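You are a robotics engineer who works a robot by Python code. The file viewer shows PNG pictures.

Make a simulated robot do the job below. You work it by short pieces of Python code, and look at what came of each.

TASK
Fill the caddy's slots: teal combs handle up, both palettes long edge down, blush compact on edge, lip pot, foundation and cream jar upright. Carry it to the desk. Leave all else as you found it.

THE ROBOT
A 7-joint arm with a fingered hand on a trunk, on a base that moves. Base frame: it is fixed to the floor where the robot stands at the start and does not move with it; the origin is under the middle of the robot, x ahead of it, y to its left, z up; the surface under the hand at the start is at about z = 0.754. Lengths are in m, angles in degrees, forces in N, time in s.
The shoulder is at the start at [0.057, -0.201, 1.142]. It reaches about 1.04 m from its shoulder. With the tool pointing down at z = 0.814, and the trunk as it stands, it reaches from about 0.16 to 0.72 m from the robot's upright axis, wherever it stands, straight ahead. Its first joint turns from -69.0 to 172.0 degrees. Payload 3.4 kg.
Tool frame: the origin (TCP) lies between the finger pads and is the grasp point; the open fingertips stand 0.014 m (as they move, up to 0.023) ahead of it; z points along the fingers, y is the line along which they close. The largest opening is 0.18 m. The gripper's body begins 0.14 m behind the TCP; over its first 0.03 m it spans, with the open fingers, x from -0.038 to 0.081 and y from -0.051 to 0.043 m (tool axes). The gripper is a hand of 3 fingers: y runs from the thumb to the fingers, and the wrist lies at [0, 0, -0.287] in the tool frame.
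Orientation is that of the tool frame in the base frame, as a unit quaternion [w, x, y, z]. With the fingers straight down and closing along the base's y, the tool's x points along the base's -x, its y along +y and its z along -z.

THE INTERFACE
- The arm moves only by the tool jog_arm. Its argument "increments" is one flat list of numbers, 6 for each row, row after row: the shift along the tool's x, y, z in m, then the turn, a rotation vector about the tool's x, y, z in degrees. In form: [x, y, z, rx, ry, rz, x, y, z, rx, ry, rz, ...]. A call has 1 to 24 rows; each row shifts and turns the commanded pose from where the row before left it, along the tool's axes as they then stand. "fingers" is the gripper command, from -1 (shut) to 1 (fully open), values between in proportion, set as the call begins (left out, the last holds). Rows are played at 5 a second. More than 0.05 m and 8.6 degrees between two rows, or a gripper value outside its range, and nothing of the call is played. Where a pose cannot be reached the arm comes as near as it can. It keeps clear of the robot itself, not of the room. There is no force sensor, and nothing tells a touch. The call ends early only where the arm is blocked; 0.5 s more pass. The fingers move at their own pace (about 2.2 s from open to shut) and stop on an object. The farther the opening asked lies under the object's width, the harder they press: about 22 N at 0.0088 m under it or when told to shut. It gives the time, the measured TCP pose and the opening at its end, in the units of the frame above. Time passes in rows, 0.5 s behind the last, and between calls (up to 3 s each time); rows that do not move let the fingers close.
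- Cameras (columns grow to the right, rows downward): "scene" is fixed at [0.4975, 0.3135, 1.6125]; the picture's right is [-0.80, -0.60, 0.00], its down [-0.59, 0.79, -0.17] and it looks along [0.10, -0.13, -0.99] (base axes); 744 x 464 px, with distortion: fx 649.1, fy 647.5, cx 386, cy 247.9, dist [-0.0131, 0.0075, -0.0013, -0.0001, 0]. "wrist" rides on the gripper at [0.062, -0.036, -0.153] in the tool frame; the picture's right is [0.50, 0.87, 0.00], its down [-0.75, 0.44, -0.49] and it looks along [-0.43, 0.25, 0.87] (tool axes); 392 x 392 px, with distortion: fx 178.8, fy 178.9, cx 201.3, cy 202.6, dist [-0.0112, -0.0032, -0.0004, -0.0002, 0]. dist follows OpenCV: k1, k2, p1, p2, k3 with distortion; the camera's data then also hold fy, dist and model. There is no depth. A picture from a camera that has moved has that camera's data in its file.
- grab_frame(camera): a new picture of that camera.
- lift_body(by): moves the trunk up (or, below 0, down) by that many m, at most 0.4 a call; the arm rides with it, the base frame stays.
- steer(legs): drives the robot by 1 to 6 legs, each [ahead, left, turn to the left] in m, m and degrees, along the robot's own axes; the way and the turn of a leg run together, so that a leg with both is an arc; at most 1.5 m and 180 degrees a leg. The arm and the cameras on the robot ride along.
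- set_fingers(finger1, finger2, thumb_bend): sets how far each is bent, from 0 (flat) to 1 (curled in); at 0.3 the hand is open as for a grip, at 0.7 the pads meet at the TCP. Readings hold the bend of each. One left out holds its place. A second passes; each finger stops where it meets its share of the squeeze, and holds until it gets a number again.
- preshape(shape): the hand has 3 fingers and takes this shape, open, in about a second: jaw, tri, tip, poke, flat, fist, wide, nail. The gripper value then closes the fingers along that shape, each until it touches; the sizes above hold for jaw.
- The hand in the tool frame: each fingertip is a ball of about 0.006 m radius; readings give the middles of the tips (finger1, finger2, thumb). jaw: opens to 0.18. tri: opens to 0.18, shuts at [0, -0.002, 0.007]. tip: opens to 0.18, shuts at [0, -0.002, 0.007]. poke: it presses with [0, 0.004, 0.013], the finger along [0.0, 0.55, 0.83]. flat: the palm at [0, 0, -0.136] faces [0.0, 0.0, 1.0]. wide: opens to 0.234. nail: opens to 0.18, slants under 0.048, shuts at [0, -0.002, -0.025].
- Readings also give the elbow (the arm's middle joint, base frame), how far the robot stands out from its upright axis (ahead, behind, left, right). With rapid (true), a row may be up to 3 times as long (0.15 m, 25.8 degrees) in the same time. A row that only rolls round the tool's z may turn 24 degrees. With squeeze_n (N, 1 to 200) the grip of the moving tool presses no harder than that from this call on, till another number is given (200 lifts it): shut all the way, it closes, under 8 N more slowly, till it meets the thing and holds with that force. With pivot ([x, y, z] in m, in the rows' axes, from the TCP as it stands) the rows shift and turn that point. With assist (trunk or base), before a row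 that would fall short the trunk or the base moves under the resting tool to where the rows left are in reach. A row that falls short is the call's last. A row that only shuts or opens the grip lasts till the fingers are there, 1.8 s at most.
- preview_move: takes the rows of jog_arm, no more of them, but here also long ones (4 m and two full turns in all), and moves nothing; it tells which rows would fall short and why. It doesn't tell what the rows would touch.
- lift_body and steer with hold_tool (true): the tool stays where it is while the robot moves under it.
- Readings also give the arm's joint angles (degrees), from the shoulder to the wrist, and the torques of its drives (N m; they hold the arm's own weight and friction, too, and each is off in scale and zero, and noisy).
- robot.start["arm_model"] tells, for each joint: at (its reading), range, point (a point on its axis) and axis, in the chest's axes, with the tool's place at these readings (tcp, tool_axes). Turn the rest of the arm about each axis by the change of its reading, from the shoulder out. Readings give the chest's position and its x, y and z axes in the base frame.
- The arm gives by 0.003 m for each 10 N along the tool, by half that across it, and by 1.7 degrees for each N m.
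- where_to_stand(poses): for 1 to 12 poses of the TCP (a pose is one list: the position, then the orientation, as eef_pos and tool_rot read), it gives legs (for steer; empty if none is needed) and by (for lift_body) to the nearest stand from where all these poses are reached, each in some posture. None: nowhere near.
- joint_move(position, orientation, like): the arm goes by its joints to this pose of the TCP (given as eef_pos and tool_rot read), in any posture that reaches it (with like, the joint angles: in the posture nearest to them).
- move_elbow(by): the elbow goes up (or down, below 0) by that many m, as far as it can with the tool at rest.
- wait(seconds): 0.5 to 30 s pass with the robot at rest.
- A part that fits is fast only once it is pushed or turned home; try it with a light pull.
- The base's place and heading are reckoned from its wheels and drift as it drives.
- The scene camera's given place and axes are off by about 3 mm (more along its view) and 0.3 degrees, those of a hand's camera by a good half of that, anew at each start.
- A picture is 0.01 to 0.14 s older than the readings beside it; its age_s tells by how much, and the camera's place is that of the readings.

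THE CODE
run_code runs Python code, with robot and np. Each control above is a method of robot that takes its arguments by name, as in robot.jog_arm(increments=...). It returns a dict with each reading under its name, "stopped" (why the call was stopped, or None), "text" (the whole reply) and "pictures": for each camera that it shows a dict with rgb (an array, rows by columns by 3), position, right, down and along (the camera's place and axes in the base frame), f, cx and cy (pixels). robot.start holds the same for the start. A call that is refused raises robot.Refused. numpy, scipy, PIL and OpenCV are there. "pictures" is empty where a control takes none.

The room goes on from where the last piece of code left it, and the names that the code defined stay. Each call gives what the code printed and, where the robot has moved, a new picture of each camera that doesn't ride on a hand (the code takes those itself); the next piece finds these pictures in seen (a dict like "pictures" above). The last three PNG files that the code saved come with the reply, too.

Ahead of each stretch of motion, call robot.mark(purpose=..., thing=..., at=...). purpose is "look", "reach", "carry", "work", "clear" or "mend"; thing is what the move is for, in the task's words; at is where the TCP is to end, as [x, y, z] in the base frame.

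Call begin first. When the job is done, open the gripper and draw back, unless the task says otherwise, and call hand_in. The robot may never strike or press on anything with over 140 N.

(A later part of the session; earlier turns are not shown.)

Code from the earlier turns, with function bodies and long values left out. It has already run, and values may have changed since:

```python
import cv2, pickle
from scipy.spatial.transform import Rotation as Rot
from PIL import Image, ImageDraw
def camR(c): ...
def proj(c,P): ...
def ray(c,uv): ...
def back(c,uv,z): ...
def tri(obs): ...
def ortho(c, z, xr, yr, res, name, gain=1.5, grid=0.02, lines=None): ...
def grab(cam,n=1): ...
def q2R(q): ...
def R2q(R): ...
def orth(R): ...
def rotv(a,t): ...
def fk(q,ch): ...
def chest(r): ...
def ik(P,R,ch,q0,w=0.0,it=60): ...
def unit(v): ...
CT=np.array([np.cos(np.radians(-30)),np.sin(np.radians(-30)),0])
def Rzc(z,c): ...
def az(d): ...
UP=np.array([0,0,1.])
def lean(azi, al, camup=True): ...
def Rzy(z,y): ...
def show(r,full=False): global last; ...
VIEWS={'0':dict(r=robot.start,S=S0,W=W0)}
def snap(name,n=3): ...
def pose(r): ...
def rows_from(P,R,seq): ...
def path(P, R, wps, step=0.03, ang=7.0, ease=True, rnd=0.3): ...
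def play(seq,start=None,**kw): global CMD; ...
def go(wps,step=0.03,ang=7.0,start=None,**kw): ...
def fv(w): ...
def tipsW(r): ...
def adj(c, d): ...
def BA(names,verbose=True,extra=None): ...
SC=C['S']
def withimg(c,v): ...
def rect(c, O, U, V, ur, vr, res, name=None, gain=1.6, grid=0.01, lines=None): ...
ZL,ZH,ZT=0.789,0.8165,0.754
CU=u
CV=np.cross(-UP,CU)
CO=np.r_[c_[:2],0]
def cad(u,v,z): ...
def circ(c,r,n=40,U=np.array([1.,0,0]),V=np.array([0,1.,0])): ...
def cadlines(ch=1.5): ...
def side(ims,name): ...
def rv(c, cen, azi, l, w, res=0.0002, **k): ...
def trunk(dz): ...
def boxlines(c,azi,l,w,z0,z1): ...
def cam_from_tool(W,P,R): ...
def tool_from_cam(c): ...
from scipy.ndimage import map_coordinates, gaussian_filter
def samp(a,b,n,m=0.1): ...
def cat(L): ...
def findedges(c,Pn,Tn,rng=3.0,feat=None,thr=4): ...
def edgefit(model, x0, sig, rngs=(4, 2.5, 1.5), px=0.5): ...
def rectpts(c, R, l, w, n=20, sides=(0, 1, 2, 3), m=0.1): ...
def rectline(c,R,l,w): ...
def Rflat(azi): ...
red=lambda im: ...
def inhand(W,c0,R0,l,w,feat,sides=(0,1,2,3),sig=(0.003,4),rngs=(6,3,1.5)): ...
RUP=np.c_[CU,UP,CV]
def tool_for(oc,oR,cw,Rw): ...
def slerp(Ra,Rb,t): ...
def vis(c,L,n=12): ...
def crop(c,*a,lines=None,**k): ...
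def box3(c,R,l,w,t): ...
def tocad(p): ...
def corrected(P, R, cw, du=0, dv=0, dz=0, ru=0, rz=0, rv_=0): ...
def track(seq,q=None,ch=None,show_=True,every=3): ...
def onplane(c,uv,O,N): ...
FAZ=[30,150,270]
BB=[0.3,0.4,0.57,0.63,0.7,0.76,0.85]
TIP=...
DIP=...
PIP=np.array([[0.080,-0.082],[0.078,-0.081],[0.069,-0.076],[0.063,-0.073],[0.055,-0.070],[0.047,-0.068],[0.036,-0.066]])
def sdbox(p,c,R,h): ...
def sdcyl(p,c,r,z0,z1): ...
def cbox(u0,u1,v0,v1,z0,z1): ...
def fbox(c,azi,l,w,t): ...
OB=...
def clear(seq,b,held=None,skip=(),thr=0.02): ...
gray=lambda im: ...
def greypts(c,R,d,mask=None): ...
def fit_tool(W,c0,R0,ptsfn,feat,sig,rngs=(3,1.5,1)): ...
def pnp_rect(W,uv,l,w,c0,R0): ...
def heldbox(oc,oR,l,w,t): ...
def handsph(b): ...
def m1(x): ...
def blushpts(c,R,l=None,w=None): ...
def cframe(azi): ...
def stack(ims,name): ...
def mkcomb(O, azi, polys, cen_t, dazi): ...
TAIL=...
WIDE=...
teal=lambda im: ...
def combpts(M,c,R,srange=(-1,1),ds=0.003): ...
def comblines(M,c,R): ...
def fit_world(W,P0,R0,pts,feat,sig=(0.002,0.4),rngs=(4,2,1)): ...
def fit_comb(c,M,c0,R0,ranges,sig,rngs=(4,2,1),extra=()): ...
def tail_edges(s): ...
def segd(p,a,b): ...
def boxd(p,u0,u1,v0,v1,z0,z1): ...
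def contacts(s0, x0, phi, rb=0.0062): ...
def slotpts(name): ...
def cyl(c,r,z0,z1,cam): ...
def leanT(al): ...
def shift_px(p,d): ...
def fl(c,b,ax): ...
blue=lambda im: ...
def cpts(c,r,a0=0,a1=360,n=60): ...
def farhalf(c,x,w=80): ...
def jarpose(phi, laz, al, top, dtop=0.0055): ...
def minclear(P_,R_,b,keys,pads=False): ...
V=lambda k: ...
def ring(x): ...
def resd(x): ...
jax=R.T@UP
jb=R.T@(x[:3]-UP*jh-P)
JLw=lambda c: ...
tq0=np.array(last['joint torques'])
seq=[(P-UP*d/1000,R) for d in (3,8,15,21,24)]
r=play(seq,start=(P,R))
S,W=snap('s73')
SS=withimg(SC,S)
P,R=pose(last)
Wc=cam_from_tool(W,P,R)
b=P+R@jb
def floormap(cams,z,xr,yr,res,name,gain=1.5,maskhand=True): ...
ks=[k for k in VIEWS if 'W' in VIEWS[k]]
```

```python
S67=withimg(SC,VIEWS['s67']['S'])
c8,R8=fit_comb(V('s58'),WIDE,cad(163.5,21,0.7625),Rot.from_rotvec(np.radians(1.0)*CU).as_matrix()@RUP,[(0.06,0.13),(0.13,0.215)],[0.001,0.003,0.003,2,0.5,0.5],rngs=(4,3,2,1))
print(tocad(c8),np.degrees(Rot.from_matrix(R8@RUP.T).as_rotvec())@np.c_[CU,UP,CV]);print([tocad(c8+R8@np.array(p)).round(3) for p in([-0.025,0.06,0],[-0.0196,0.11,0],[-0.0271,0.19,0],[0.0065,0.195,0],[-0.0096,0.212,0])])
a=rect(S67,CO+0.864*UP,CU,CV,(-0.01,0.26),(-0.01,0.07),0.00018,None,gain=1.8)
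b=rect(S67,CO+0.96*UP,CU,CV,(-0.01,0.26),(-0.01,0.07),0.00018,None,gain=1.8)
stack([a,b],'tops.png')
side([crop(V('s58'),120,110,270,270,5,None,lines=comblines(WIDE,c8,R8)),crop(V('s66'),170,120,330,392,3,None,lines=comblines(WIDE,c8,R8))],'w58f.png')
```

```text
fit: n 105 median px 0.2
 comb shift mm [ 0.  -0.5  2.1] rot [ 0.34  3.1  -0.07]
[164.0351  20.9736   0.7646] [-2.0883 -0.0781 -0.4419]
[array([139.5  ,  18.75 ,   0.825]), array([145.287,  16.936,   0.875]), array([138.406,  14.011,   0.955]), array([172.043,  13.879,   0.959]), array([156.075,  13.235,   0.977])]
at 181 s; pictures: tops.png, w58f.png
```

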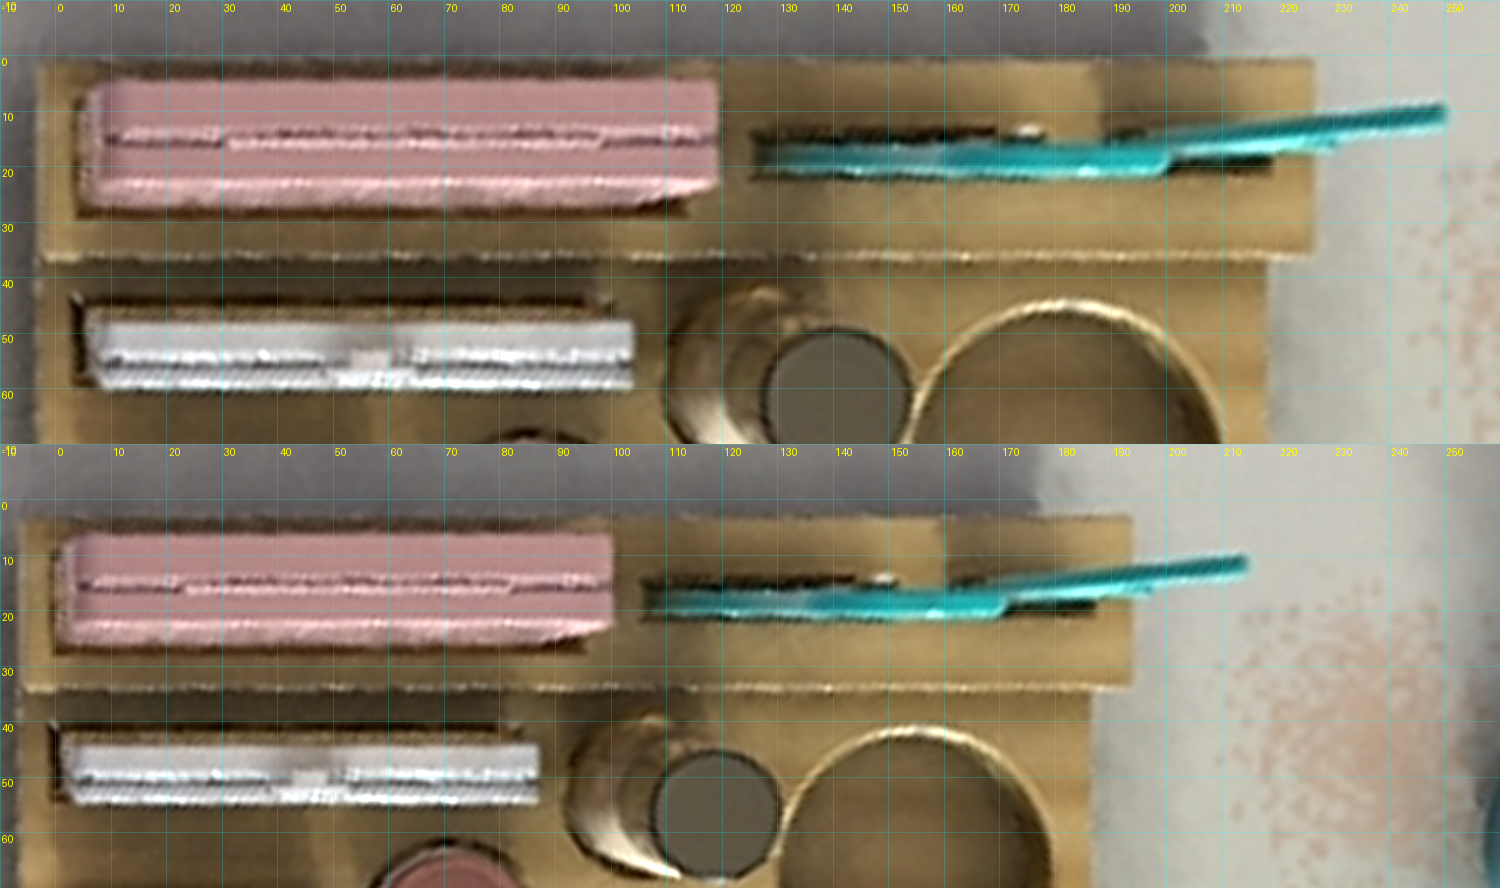

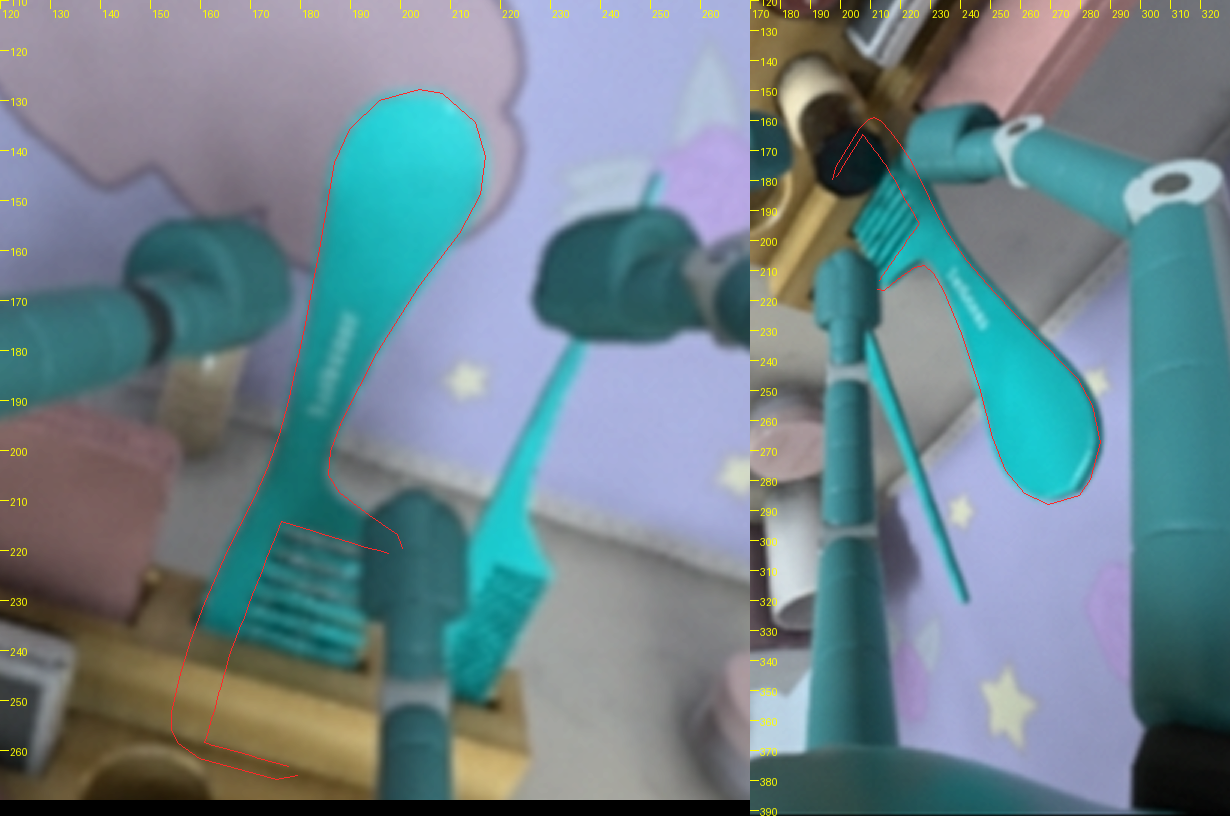

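```python
from scipy.optimize import differential_evolution, minimize
from matplotlib.path import Path as _P
```

```text
Traceback (most recent call last):
  File "code120", line 2, in <module>
    from matplotlib.path import Path as _P
ModuleNotFoundError: No module named 'matplotlib'
at 181 s; pictures: none, as the robot has not moved
```

```python
from scipy.optimize import differential_evolution
from scipy.ndimage import distance_transform_edt
# all in caddy axes (u, v, z), mm; note (u,v,z) is left-handed, so work in world and convert
def tocadN(p): return np.c_[(p-CO)@CU*1000,(p-CO)@CV*1000,p[:,2]*1000]
def bx(q,lo,hi):
    d=np.maximum(np.array(lo)-q,q-np.array(hi));return np.linalg.norm(np.maximum(d,0),axis=1)+np.minimum(d.max(1),0)
def mk2d(poly):
    im=np.zeros((500,400),np.uint8);cv2.fillPoly(im,[np.round(np.c_[poly[:,0],poly[:,1]-700]).astype(np.int32)],1);return distance_transform_edt(1-im)
Dw=mk2d(np.c_[163.3+WIDE['L'][0][:,0]*1000,763+WIDE['L'][0][:,1]*1000])
tp=np.vstack([TAIL['L'][0],TAIL['L'][1]]);Dt=mk2d(np.c_[217+tp[:,0]*1000,763+tp[:,1]*1000])
def sh(D,q,v0,v1):
    d=map_coordinates(D,[np.clip(q[:,2]-700,0,499),np.clip(q[:,0],0,399)],order=1);return np.hypot(d,np.maximum(np.maximum(v0-q[:,1],q[:,1]-v1),0))
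def cy(q,u,v,r,z1): 
    a=np.hypot(q[:,0]-u,q[:,1]-v)-r;b=q[:,2]-z1;return np.hypot(np.maximum(a,0),np.maximum(b,0))+np.minimum(np.maximum(a,b),0)
CONT={'pink':lambda q:bx(q,(8,4.3,780),(119.5,25,864.5)),'wide':lambda q:sh(Dw,q,16,22),'tail':lambda q:sh(Dt,q,9.5,19),'fou':lambda q:cy(q,141,62,14,870),'grey':lambda q:bx(q,(11,46,770),(110,61,827)),'blush':lambda q:bx(q,(10,85,770),(72,104,824)),'jar':lambda q:cy(q,202.5,79,30,817)}
BODY=lambda q:np.minimum(bx(q,(0,0,755),(242.6,37.5,816.5)),bx(q,(0,0,755),(242.6,119.3,789)))
def chain(r):
    if r<=0.096:
        b=np.interp(r,TIP[::-1,0],BB[::-1]);g=lambda T:np.array([np.interp(b,BB,T[:,0]),np.interp(b,BB,T[:,1])]);return g(TIP),g(DIP),g(PIP),np.array([0.026,-0.145])
    m=np.array([0.026,-0.145]);t=TIP[0]-m;L=np.linalg.norm(t);a=np.arcsin((r-0.026)/L)-np.arctan2(t[0],t[1]);M=np.array([[np.cos(a),np.sin(a)],[-np.sin(a),np.cos(a)]])
    return m+M@t,m+M@(DIP[0]-m),m+M@(PIP[0]-m),m
_palm=[np.r_[az(a)*0.035-UP*z,0.010] for a in range(0,360,20) for z in(0.147,0.165,0.18)]+[[0,0,-0.21,0.035],[0,0,-0.25,0.045],[0,0,-0.287,0.062]]
_cam=[np.r_[CT*0.073-UP*0.162,0.02],np.r_[CT*0.055-UP*0.175,0.012]]
def hand2(rs):
    S_=[];N=[]
    for f,r_ in enumerate(rs):
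        t,d,p,m=[az(FAZ[f])*x[0]+UP*x[1] for x in chain(r_)]
        for s in(0.5,0.75,1):S_.append(np.r_[t+(d-t)*s,0.0065]);N.append('dist%d'%f)
        for s in np.linspace(0.125,1,8):S_.append(np.r_[d+(p-d)*s,0.008]);N.append('mid%d'%f)
        for s in np.linspace(0.1,1,10):S_.append(np.r_[p+(m-p)*s,0.009]);N.append('prox%d'%f)
    return np.array(S_+_palm+_cam),N+['palm']*len(_palm)+['cam']*2
def tipw(P_,R_,f,r_):
    t=chain(r_)[0];return P_+R_@(az(FAZ[f])*t[0]+UP*t[1])
def solve_r(P_,R_,f,vt):
    r_=0.09
    for i in range(4):
        e=(tipw(P_,R_,f,r_)-CO)@CV*1000-vt;d=(R_@az(FAZ[f]))@CV*1000;r_=np.clip(r_-e/d,0.02,0.135)
    return r_
def gpose(x,back):
    R0=Rzy(-UP,CV if back else -CV)
    return cad(x[0],x[1],x[2]/1000),Rot.from_rotvec(np.radians(x[3]*CU+x[4]*CV+x[5]*UP)).as_matrix()@R0
def evalg(x,back,verb=False):
    P_,R_=gpose(x,back);vt=[125,125,-5.5] if back else [-5.5,-5.5,125]
    rs=[solve_r(P_,R_,f,vt[f]) for f in range(3)];T=tocadN(np.array([tipw(P_,R_,f,rs[f]) for f in range(3)]))
    pen=0
    for f in range(3):
        top=789 if vt[f]>50 else 816.5
        pen+=max(0,T[f,2]-(top-10))+max(0,765-T[f,2])+max(0,rs[f]*1000-(110 if f<2 else 116))+max(0,15-T[f,0])+max(0,T[f,0]-227)
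    S_,N=hand2(rs);q=tocadN(S_[:,:3]@R_.T+P_);o={}
    for k,g in list(CONT.items()):
        d=g(q)-S_[:,3]*1000;o[k]=(round(float(d.min()),1),N[d.argmin()])
    d=BODY(q)-S_[:,3]*1000;db=d.min();pen+=max(0,-db-0.5)
    if verb:print(np.round(x,1),'r',np.round(rs,3),'\n tips',T.round(1).tolist(),'pen',round(pen,1),'body',round(db,1),N[d.argmin()],'\n',o);return rs
    return -min(min(v[0] for v in o.values()),12)+3*pen+0.08*abs(T[:,0].mean()-122)+0.03*(abs(x[3])+abs(x[4])+abs(x[5]))
import time;t0=time.time()
best={}
for back in(True,False):
    bnd=[(70,150),(60,105) if back else (10,70),(770,810),(-15,20),(-20,20),(-15,15)]
    s=differential_evolution(evalg,bnd,args=(back,),popsize=8,maxiter=45,seed=1,polish=False,tol=1e-4);print(back,s.fun,time.time()-t0);evalg(s.x,back,True);best[back]=s.x
```

```text
True -2.623554737227737 12.873878479003906
[125.1 101.5 789.3   8.7  -0.4  -3.2] r [0.045 0.055 0.108] 
 tips [[163.0, 125.0, 778.5], [75.7, 125.0, 778.8], [131.3, -5.5, 804.9]] pen 0 body 0.1 dist2 
 {'pink': (3.1, 'mid2'), 'wide': (3.1, 'mid2'), 'tail': (56.0, 'cam'), 'fou': (17.1, 'prox2'), 'grey': (39.5, 'mid2'), 'blush': (21.1, 'dist1'), 'jar': (25.8, 'dist0')}
False -10.93260206180819 25.727192163467407
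[121.1  11.7 777.9  -0.2  15.2  -9. ] r [0.028 0.048 0.115] 
 tips [[102.3, -5.5, 765.2], [166.4, -5.5, 782.5], [102.5, 125.0, 779.0]] pen 0 body 1.8 dist2 
 {'pink': (11.8, 'dist0'), 'wide': (13.0, 'palm'), 'tail': (29.0, 'mid1'), 'fou': (38.1, 'prox2'), 'grey': (38.6, 'mid2'), 'blush': (13.0, 'mid2'), 'jar': (57.5, 'dist1')}
at 181 s; pictures: none, as the robot has not moved
```

```python
def back(c,uv,z):
    d=ray(c,uv); o=np.array(c['position'])
    return np.squeeze(o+d*((z-o[2])/d[:,2])[:,None])
def mureq(T,bk,Wt=13.,com=(122,54,787)):
    # normals: thumb 22, fingers 11 each; least-norm friction forces
    Nn=np.array([11,11,22.]);sg=np.array([-1,-1,1]) if bk else np.array([1,1,-1])
    C=T.copy();C[:,1]=np.where(sg>0,0,119.3);C=C-com
    A=np.zeros((6,6));b=np.zeros(6);b[2]=Wt
    for i in range(3):
        n=np.array([0,sg[i]*Nn[i],0]);b[:3]-=n;b[3:]-=np.cross(C[i],n)
        for j,e in enumerate(([1,0,0],[0,0,1])):A[:3,2*i+j]=np.array(e)*Nn[i];A[3:,2*i+j]=np.cross(C[i],e)*Nn[i]
    m=np.linalg.lstsq(A,b,rcond=None)[0].reshape(3,2);return np.linalg.norm(m,axis=1)
def evalg2(x,bk,cmin,rmax=0.104,verb=False):
    P_,R_=gpose(x,bk);vt=[125,125,-5.5] if bk else [-5.5,-5.5,125]
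    rs=[solve_r(P_,R_,f,vt[f]) for f in range(3)];T=tocadN(np.array([tipw(P_,R_,f,rs[f]) for f in range(3)]))
    pen=0
    for f in range(3):
        top=789 if vt[f]>50 else 816.5
        pen+=max(0,T[f,2]-(top-11))+max(0,766-T[f,2])+max(0,rs[f]*1000-rmax*1000)+max(0,15-T[f,0])+max(0,T[f,0]-227)
    S_,N=hand2(rs);q=tocadN(S_[:,:3]@R_.T+P_);o={}
    for k,g in list(CONT.items()):
        d=g(q)-S_[:,3]*1000;o[k]=(round(float(d.min()),2),N[d.argmin()])
    d=BODY(q)-S_[:,3]*1000;db=d.min();pen+=max(0,-db-0.5);mu=mureq(T,bk)
    if verb:print(np.round(x,1),'r',np.round(rs,3),'mu',mu.round(2),'\n tips',T.round(1).tolist(),'pen',round(pen,1),'body',round(db,1),N[d.argmin()],'\n',o);return rs
    return mu.max()+0.1*pen+0.05*max(0,cmin-min(v[0] for v in o.values()))
t0=time.time();GB={}
for cmin,rmax in((5,0.096),(8,0.104),(8,0.112)):
    bnd=[(70,150),(10,60),(770,800),(-15,15),(-5,25),(-20,20)]
    s=differential_evolution(evalg2,bnd,args=(False,cmin,rmax),popsize=8,maxiter=50,seed=2,polish=False,tol=1e-4);print(cmin,rmax,s.fun,time.time()-t0);evalg2(s.x,False,cmin,rmax,True);GB[cmin,rmax]=s.x
```

```text
5 0.096 0.4349190603713707 13.717842817306519
[111.7  29.2 782.6  -1.7   9.3  -4.1] r [0.063 0.08  0.096] mu [0.31 0.43 0.29] 
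 tips [[61.9, -5.5, 766.1], [183.7, -5.5, 786.0], [105.8, 125.0, 778.0]] pen 0.0 body 1.4 dist1 
 {'pink': (5.18, 'prox0'), 'wide': (5.05, 'prox1'), 'tail': (19.17, 'dist1'), 'fou': (36.2, 'prox2'), 'grey': (46.51, 'mid2'), 'blush': (21.53, 'mid2'), 'jar': (52.32, 'dist1')}
8 0.104 0.3683267099002157 30.06521701812744
[119.5  21.5 782.1   0.1  13.2  -5.1] r [0.047 0.064 0.104] mu [0.37 0.37 0.31] 
 tips [[83.7, -5.5, 766.2], [178.1, -5.5, 788.4], [111.1, 125.0, 777.7]] pen 0 body 1.5 dist2 
 {'pink': (7.99, 'prox0'), 'wide': (8.14, 'prox1'), 'tail': (22.6, 'dist1'), 'fou': (34.94, 'prox2'), 'grey': (44.4, 'mid2'), 'blush': (22.31, 'mid2'), 'jar': (53.99, 'dist1')}
8 0.112 0.32752799892807793 46.99051475524902
[121.1  14.2 784.5   3.6  14.9  -4.4] r [0.034 0.046 0.111] mu [0.33 0.33 0.32] 
 tips [[95.8, -5.5, 771.5], [162.5, -5.5, 789.5], [113.3, 125.0, 777.5]] pen 0 body 1.3 dist2 
 {'pink': (8.04, 'prox0'), 'wide': (9.34, 'prox1'), 'tail': (31.13, 'mid1'), 'fou': (36.05, 'prox2'), 'grey': (44.82, 'mid2'), 'blush': (22.9, 'mid2'), 'jar': (58.42, 'dist1')}
at 181 s; pictures: none, as the robot has not moved
```

```python
def evalg3(x,cmin,rmax,verb=False):
    v=evalg2(x,False,cmin,rmax);P_,R_=gpose(x,False)
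    zl=min(tipw(P_,R_,f,r_)[2] for f in(0,1) for r_ in(0.09,0.096,0.10,0.105))*1000
    if verb:rs=evalg2(x,False,cmin,rmax,True);print(' lowest ball centre',round(zl,1));return rs
    return v+0.1*max(0,764.5-zl)
t0=time.time()
for cmin,rmax in((7,0.098),(8,0.106),(9,0.112)):
    bnd=[(85,135),(5,45),(775,800),(-8,12),(0,20),(-20,10)]
    s=differential_evolution(evalg3,bnd,args=(cmin,rmax),popsize=8,maxiter=45,seed=3,polish=False,tol=1e-4);print(cmin,rmax,s.fun,time.time()-t0);evalg3(s.x,cmin,rmax,True);GB[cmin,rmax]=s.x
```

```text
7 0.098 0.5582227965638825 17.291518688201904
[102.1  27.2 782.7  -1.2   7.   -4.3] r [0.058 0.076 0.098] mu [0.21 0.54 0.29] 
 tips [[55.0, -5.5, 769.0], [170.6, -5.5, 783.2], [95.4, 125.0, 778.2]] pen 0.2 body 1.7 dist1 
 {'pink': (6.93, 'prox0'), 'wide': (7.18, 'prox1'), 'tail': (27.71, 'mid1'), 'fou': (41.29, 'prox2'), 'grey': (46.45, 'mid2'), 'blush': (14.77, 'mid2'), 'jar': (55.61, 'dist1')}
 lowest ball centre 764.7
8 0.106 0.48398668525165534 33.8464252948761
[117.5  19.7 785.6   2.6  11.6  -3.4] r [0.045 0.056 0.106] mu [0.28 0.35 0.31] 
 tips [[82.1, -5.5, 772.1], [168.2, -5.5, 789.9], [112.2, 125.0, 778.0]] pen 0 body 2.1 dist1 
 {'pink': (5.99, 'prox0'), 'wide': (5.39, 'prox1'), 'tail': (27.11, 'mid1'), 'fou': (34.84, 'prox2'), 'grey': (47.02, 'mid2'), 'blush': (25.28, 'mid2'), 'jar': (56.24, 'dist1')}
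 lowest ball centre 764.5
9 0.112 0.4213000900332877 44.54856491088867
[120.9  13.6 786.1   4.7  13.1  -3.5] r [0.033 0.043 0.112] mu [0.3  0.31 0.32] 
 tips [[95.3, -5.5, 774.4], [159.4, -5.5, 789.5], [114.8, 125.0, 777.7]] pen 0 body 1.8 dist2 
 {'pink': (7.1, 'prox0'), 'wide': (6.99, 'prox1'), 'tail': (31.61, 'mid1'), 'fou': (33.74, 'prox2'), 'grey': (46.24, 'mid2'), 'blush': (26.16, 'mid2'), 'jar': (59.17, 'dist1')}
 lowest ball centre 765.0
at 181 s; pictures: none, as the robot has not moved
```

```python
_palm=[np.r_[0.030*np.sign(np.cos(t))*abs(np.cos(t))**0.8,0.034*np.sign(np.sin(t))*abs(np.sin(t))**0.8,-z,0.009] for t in np.radians(range(0,360,15)) for z in(0.145,0.162,0.18)]+[[0,0,-0.21,0.037],[0,0,-0.25,0.047],[0,0,-0.287,0.065]]
t0=time.time()
for cmin,rmax in((8,0.102),(9,0.107),(10,0.111)):
    bnd=[(95,130),(5,35),(777,792),(-5,8),(3,18),(-12,6)]
    f=lambda x:evalg3(x,cmin,rmax)+0.02*max(0,cmin-4)*0
    s=differential_evolution(f,bnd,popsize=9,maxiter=45,seed=4,polish=False,tol=1e-5);print(cmin,rmax,s.fun,time.time()-t0);evalg3(s.x,cmin,rmax,True);GB[cmin,rmax]=s.x
```

```text
8 0.102 0.5314744214934447 23.476032495498657
[106.2  23.1 781.2  -0.5   6.4  -3.4] r [0.052 0.064 0.102] mu [0.21 0.53 0.27] 
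 tips [[63.7, -5.5, 769.1], [163.9, -5.5, 780.3], [100.6, 125.0, 777.7]] pen 0.0 body 1.9 dist2 
 {'pink': (8.0, 'prox0'), 'wide': (8.04, 'prox1'), 'tail': (30.08, 'mid1'), 'fou': (35.24, 'prox2'), 'grey': (45.38, 'mid2'), 'blush': (18.98, 'mid2'), 'jar': (57.89, 'dist1')}
 lowest ball centre 764.7
9 0.107 0.5060191121942578 37.82743811607361
[118.1  18.5 784.4   2.5  10.4  -2.1] r [0.044 0.051 0.107] mu [0.28 0.36 0.29] 
 tips [[82.3, -5.5, 771.7], [163.5, -5.5, 786.6], [115.0, 125.0, 777.9]] pen 0 body 2.1 dist2 
 {'pink': (6.06, 'prox0'), 'wide': (6.04, 'prox1'), 'tail': (29.43, 'mid1'), 'fou': (30.88, 'prox2'), 'grey': (46.58, 'mid2'), 'blush': (28.61, 'mid2'), 'jar': (58.01, 'dist1')}
 lowest ball centre 764.9
10 0.111 0.4584998114216487 51.47981309890747
[121.1  14.5 785.9   4.1  12.9  -3.3] r [0.035 0.044 0.111] mu [0.31 0.31 0.31] 
 tips [[93.9, -5.5, 773.7], [161.1, -5.5, 789.2], [115.4, 125.0, 778.0]] pen 0 body 2.0 dist2 
 {'pink': (7.13, 'prox0'), 'wide': (7.1, 'prox1'), 'tail': (30.7, 'mid1'), 'fou': (33.0, 'prox2'), 'grey': (46.22, 'mid2'), 'blush': (26.94, 'mid2'), 'jar': (58.66, 'dist1')}
 lowest ball centre 764.5
at 181 s; pictures: none, as the robot has not moved
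```

```python
XG=0.65*GB[9,0.107]+0.35*GB[8,0.102];rsG=evalg3(XG,8,0.107,True)
PG,RG=gpose(XG,False);print(PG,R2q(RG))
P,R=pose(last)
OB['jarin']=lambda p:sdcyl(p,cad(202.5,79.2,0)[:2],0.0295,ZL,0.8165)
Pb=P+UP*0.026+CV*0.001
s1=[(P,R),(P,R),(P+UP*0.005,R),(P+UP*0.015,R),(Pb,R)]
RL=Rzc(az(203)*np.sin(np.radians(33))-UP*np.cos(np.radians(33)),-az(203));PL=np.array([0.29,0.0,0.98])
print(cam_from_tool(W,PL,RL)['position'],cam_from_tool(W,PL,RL)['along'])
wps=[(Pb+np.array([-0.03,-0.012,0.03]),slerp(R,RL,0.03)),(np.array([0.35,0.03,0.935]),slerp(R,RL,0.45)),(PL,RL)]
s2=path(Pb,R,wps,step=0.035,ang=8);print(len(s2))
for i,s in enumerate(s1[2:]+s2[:6]):clear([s],[0.555]*3,thr=0.02)
print(robot.preview_move(increments=rows_from(P,R,s1[2:]+s2)[:144])['text'])
print([(j['at'],j['range']) for j in robot.start['arm_model']['joints']] if 'joints' in robot.start['arm_model'] else robot.start['arm_model'])
```

```text
[114.   20.1 783.3   1.4   9.   -2.5] r [0.047 0.055 0.105] mu [0.25 0.42 0.28] 
 tips [[75.7, -5.5, 770.7], [163.5, -5.5, 784.6], [109.9, 125.0, 777.9]] pen 0 body 2.1 dist2 
 {'pink': (6.77, 'prox0'), 'wide': (6.77, 'prox1'), 'tail': (29.74, 'mid1'), 'fou': (32.41, 'prox2'), 'grey': (46.18, 'mid2'), 'blush': (25.23, 'mid2'), 'jar': (58.02, 'dist1')}
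 lowest ball centre 764.8
[0.5042 0.1748 0.7833] [np.float64(0.06514049688467193), np.float64(0.7084226245977923), np.float64(0.7013091332410729), np.float64(-0.045382818954405504)]
[0.4221 0.0555 1.0688] [-0.8176 -0.3421 -0.4631]
14
clear: {'hi': (np.float64(0.7), 0, 'pad0'), 'low': (np.float64(9.2), 0, 'pad2'), 'wide': (np.float64(7.8), 0, 'mid0'), 'fouin': (np.float64(6.3), 0, 'pad0'), 'jarin': (np.float64(0.4), 0, 'tip0')}
clear: {'hi': (np.float64(5.6), 0, 'pad0'), 'low': (np.float64(19.0), 0, 'pad2'), 'wide': (np.float64(6.1), 0, 'mid0'), 'fouin': (np.float64(7.6), 0, 'pad0'), 'jarin': (np.float64(3.8), 0, 'tip2')}
clear: {'hi': (np.float64(15.1), 0, 'pad0'), 'wide': (np.float64(5.7), 0, 'mid0'), 'fouin': (np.float64(8.5), 0, 'pad0'), 'jarin': (np.float64(10.6), 0, 'tip2')}
clear: {'wide': (np.float64(19.5), 0, 'mid0'), 'fouin': (np.float64(11.1), 0, 'pad0')}
clear: {}
clear: {}
clear: {}
clear: {}
clear: {}
every row is in reach
fingertips at the last pose, as now bent (base frame): [[0.313, -0.022, 0.964], [0.261, -0.011, 0.993], [0.289, 0.031, 0.965]]
{'at': [89.12, 21.83, -61.43, 125.95, 99.2, -115.11, 14.26], 'range': [[-66.0, 170.0], [-23.0, 147.0], [-147.0, 147.0], [2.0, 144.0], [-164.0, 164.0], [-115.0, 115.0], [-172.0, 172.0]], 'point': [[0.0157, -0.1229, 0.0005], [0.0157, -0.1979, 0.0007], [0.1228, -0.2408, -0.0004], [0.3835, -0.3149, 0.0122], [0.3825, -0.2092, 0.0649], [0.3797, 0.0196, 0.1669], [0.3868, 0.0193, 0.1124]], 'axis': [[-0.0003, -1.0, 0.0027], [-0.0116, -0.0027, -0.9999], [0.9281, -0.3722, -0.0098], [-0.1678, -0.4416, 0.8814], [-0.2758, 0.8794, 0.3881], [0.9611, 0.2463, 0.125], [0.13, -0.0043, -0.9915]], 'slides': [False, False, False, False, False, False, False], 'tcp': [0.417, 0.0183, -0.1178], 'tool_axes': [[-0.9915, 0.0001, -0.13], [0.0006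, 1.0, -0.0042], [0.13, -0.0043, -0.9915]]}
at 181 s; pictures: scene
```

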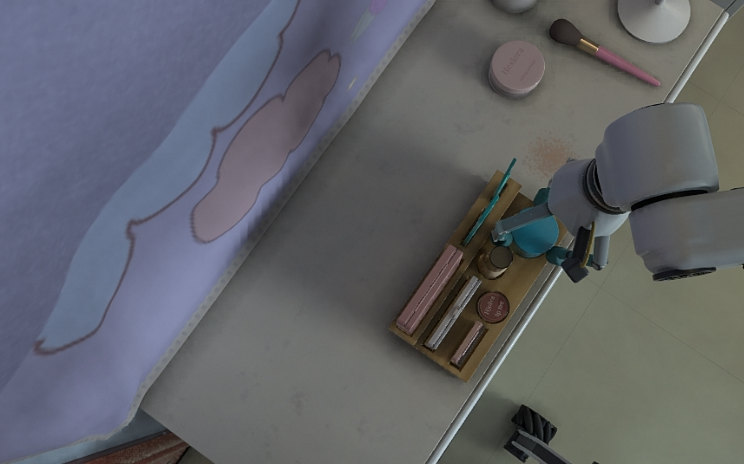

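```python
robot.mark(purpose='clear',thing='cream jar',at=[float(v) for v in Pb.round(3)])
s1=[(P,R),(P,R),(P+UP*0.005+CV*0.0005,R),(P+UP*0.015+CV*0.001,R),(Pb,R)]
r=play(s1,start=(P,R),fingers=fv(0.068))
S,W=snap('s74')
robot.mark(purpose='look',thing='desk',at=[float(v) for v in PL])
r=play(s2,start=(Pb,R))
r=robot.preshape(shape='wide');show(r)
S,W=snap('s75',n=5)
crop(W,0,0,392,392,3,'w75.png',grid=None,gain=1.4)
crop(withimg(SC,S),380,140,600,390,4,'s75.png')
```

```text
t 182.9 pos [0.4473, 0.0808, 0.839] q [-0.01, 0.774, 0.629, 0.07] w 0.0682 stopped None
  joints [53.2, 67.9, -62.2, 115.8, 74.0, -80.1, 56.3] elbow [0.0941, -0.122, 1.1479] base [-0.0745, 0.4254, -0.1]
  bend [0.55, 0.55, 0.54] tips [[0.0352, 0.0193, 0.0075], [-0.0345, 0.0203, 0.0072], [-0.0004, -0.0397, 0.0077]]
  err mm [1.7 0.  0. ] deg [0. 0. 0.] rows 5
t 186.2 pos [0.2905, 0.0007, 0.9801] q [0.126, 0.957, -0.058, -0.256] w 0.0682 stopped None
  joints [98.7, 68.6, -100.6, 115.7, 104.5, -115.5, 146.3] elbow [0.1203, -0.1252, 1.2683] base [-0.0745, 0.4254, -0.1]
  bend [0.55, 0.55, 0.54] tips [[0.0352, 0.0193, 0.0075], [-0.0345, 0.0203, 0.0072], [-0.0004, -0.0397, 0.0077]]
  err mm [0.5 0.7 0.1] deg [0.11 0.2  0.01] rows 14
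t 187.1 pos [0.2913, -0.0005, 0.9797] q [0.126, 0.957, -0.057, -0.256] w 0.2333 stopped None
  joints [98.7, 68.5, -100.5, 115.5, 104.5, -115.6, 146.2] elbow [0.1232, -0.1211, 1.267] base [-0.0745, 0.4254, -0.1]
  bend [0.11, 0.11, 0.31] tips [[0.1072, 0.0622, -0.0091], [-0.1073, 0.0629, -0.0099], [0.0001, -0.124, -0.0089]]
at 187 s; pictures: scene, w75.png, s75.png
```

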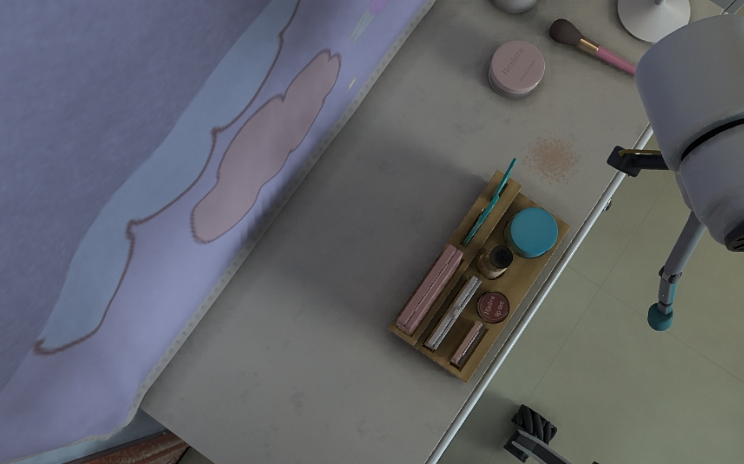

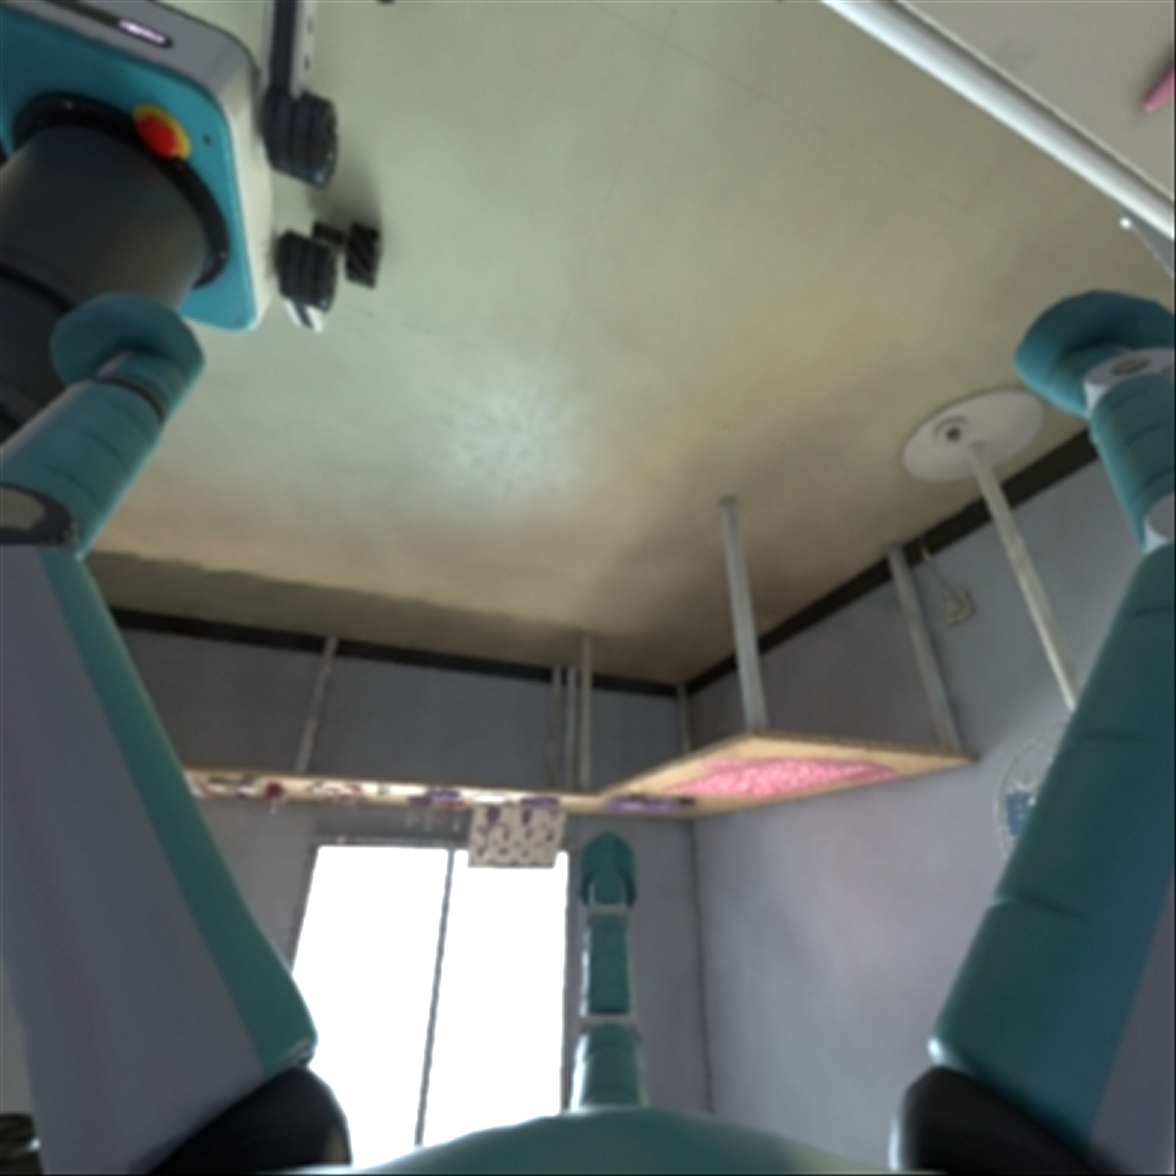

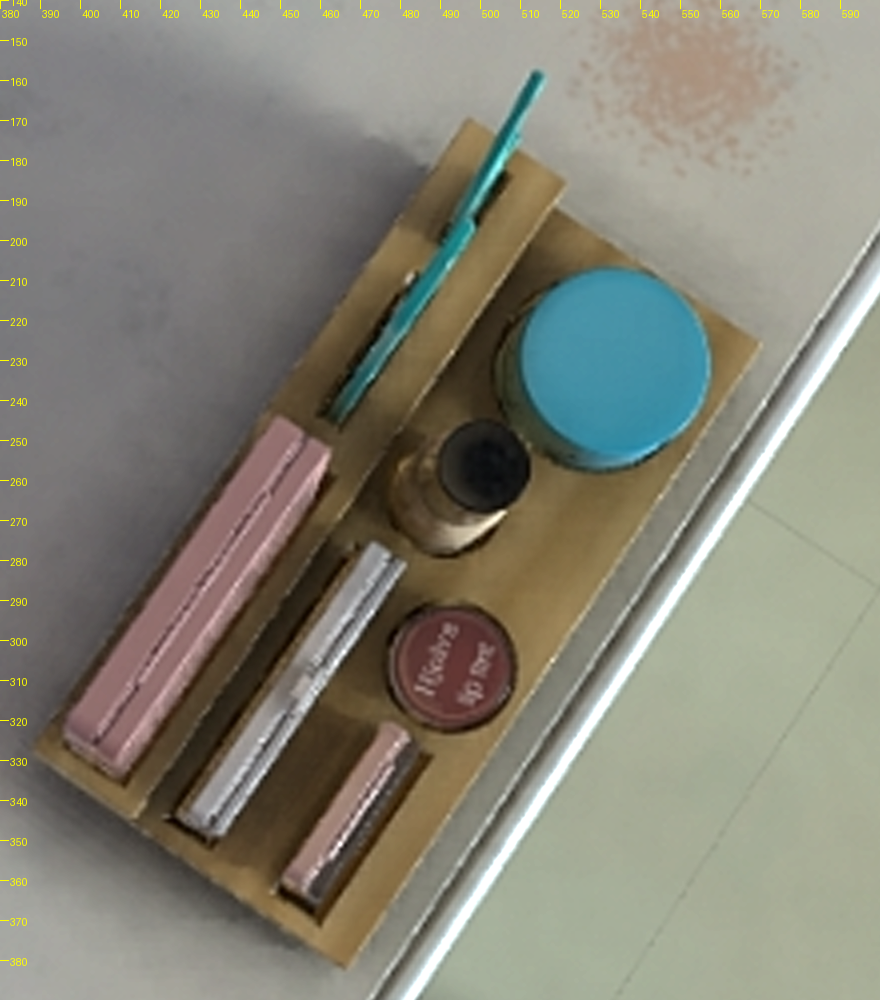

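```python
S,W=snap('s75',n=12);W75=W
def virt(c,azi,el,fov_h,fov_v,res,name,gain=1.4,lines=None):
    f=res/2/np.tan(np.radians(fov_h/2));H=int(2*f*np.tan(np.radians(fov_v/2)))
    a=az(azi)*np.cos(np.radians(el))+UP*np.sin(np.radians(el));rt=az(azi-90);dn=np.cross(a,rt)
    uu,vv=np.meshgrid(np.arange(res)-res/2,np.arange(H)-H/2)
    Pw=np.array(c['position'])+a+(uu.reshape(-1,1)*rt+vv.reshape(-1,1)*dn)/f
    uv=proj(c,Pw).astype(np.float32);o=cv2.remap(c['rgb'],uv[:,0].reshape(H,res),uv[:,1].reshape(H,res),cv2.INTER_LANCZOS4)
    I=Image.fromarray(np.clip(o*gain,0,255).astype(np.uint8))
    if lines is not None:
        d=ImageDraw.Draw(I)
        for L in lines:
            q=np.array(L)-np.array(c['position']);d.line([(res/2+f*(p@rt)/(p@a),H/2+f*(p@dn)/(p@a)) for p in q],fill=(255,0,0))
    if name:I.save(name)
    return I
virt(W,203,-8,80,50,1600,'v75.png',gain=1.1)
crop(W,180,150,340,290,8,'c75.png',grid=10,gain=1.1)
crop(W,40,190,210,300,8,'c75b.png',grid=10,gain=1.0)
```

```text
at 187 s; pictures: v75.png, c75.png, c75b.png
```

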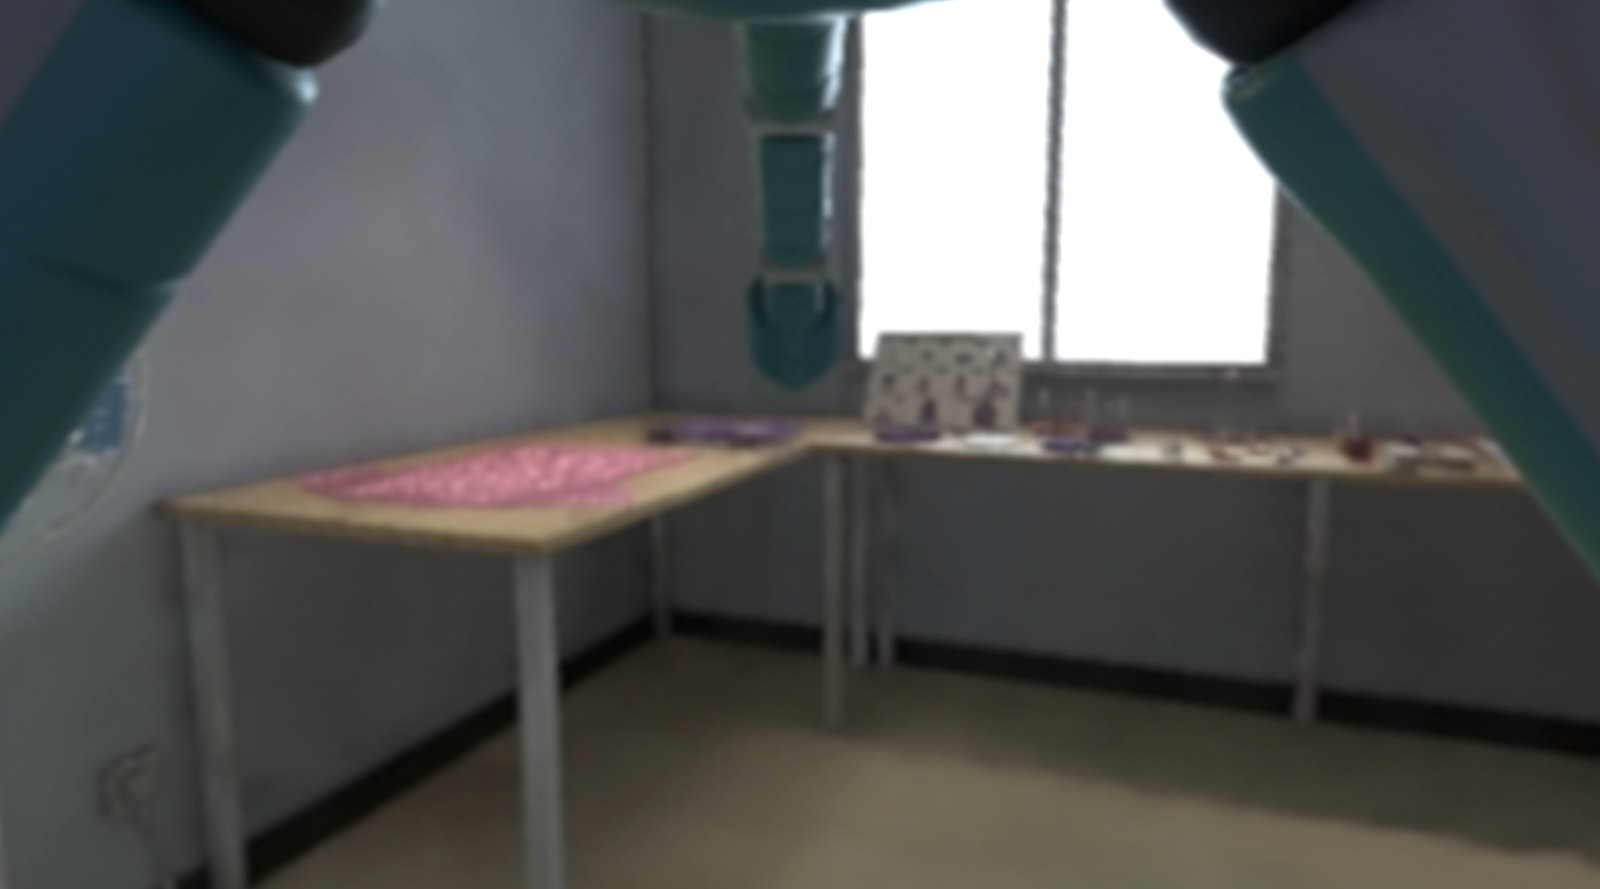

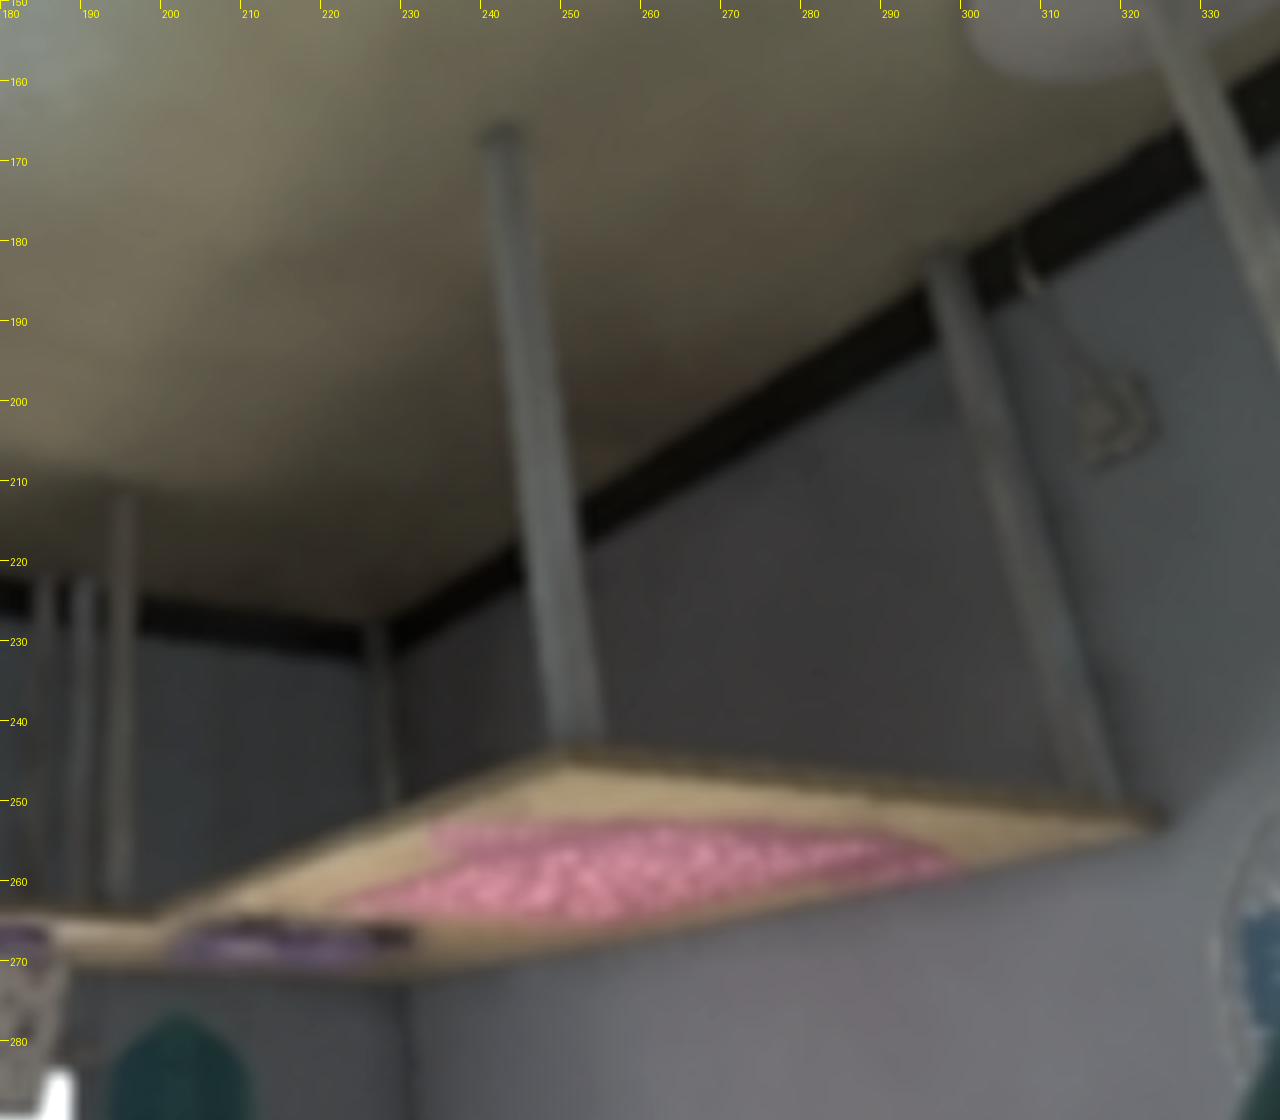

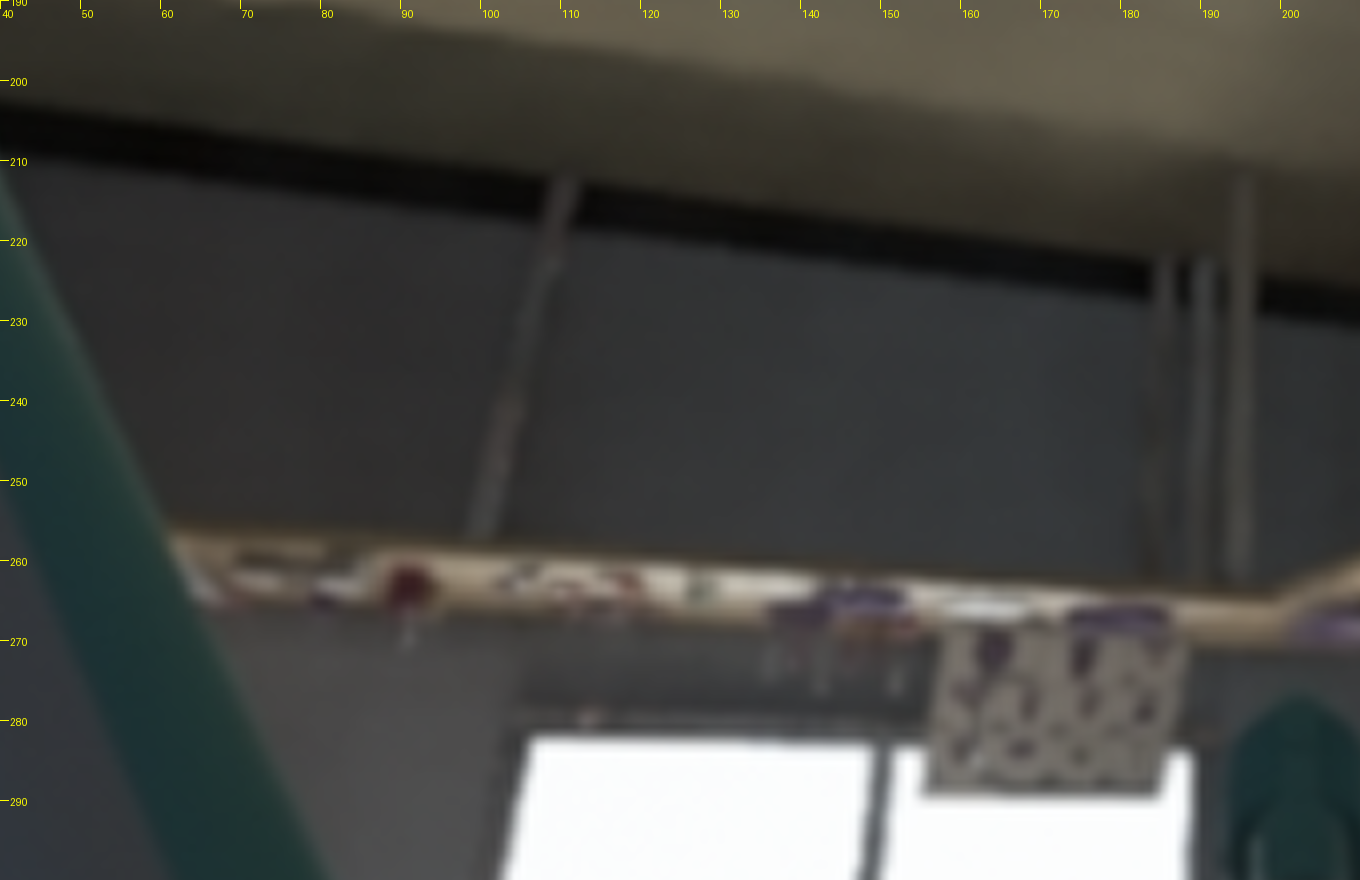

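```python
W=W75
legs=back(W,[(242.6,167),(298,182.3),(195.3,212),(227,228),(190.3,222),(185.5,222),(110.7,212)],0.0);print(legs.round(3))
print('wall',back(W,[(229.5,227.3),(252.5,211.5),(328,163.5),(45,203),(150,215.3)],0).round(3))
for z in(0.70,0.72,0.74,0.76):
    print(z,back(W,[(251,245.5),(325,253.3),(200,265),(231.5,272.5),(62,257.3),(155,262.5)],z).round(3)[:,:2].tolist())
a=floormap([W],0,(-3.2,0.8),(-1.8,1.9),0.005,None,maskhand=False,gain=1.3)
b=floormap([W],0.74,(-3.2,0.8),(-1.8,1.9),0.005,None,maskhand=False,gain=1.1)
side([a,b],'floor.png')
```

```text
[[-0.654 -0.819  0.   ]
 [-0.634 -1.51   0.   ]
 [-1.785 -0.786  0.   ]
 [-2.205 -1.56   0.   ]
 [-2.19  -0.856  0.   ]
 [-2.222 -0.783  0.   ]
 [-2.28   0.346  0.   ]]
wall [[-2.155 -1.582  0.   ]
 [-1.441 -1.533  0.   ]
 [-0.299 -1.508  0.   ]
 [-2.319  1.152  0.   ]
 [-2.172 -0.201  0.   ]]
0.7 [[-0.783, -0.907], [-0.752, -1.785], [-1.969, -0.942], [-2.591, -1.832], [-2.118, 0.705], [-2.014, -0.332]]
0.72 [[-0.717, -0.855], [-0.688, -1.684], [-1.839, -0.887], [-2.427, -1.729], [-1.979, 0.67], [-1.881, -0.311]]
0.74 [[-0.652, -0.802], [-0.624, -1.584], [-1.709, -0.833], [-2.263, -1.627], [-1.841, 0.634], [-1.749, -0.29]]
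0.76 [[-0.586, -0.75], [-0.56, -1.484], [-1.579, -0.779], [-2.099, -1.524], [-1.703, 0.599], [-1.616, -0.269]]
at 187 s; pictures: floor.png
```

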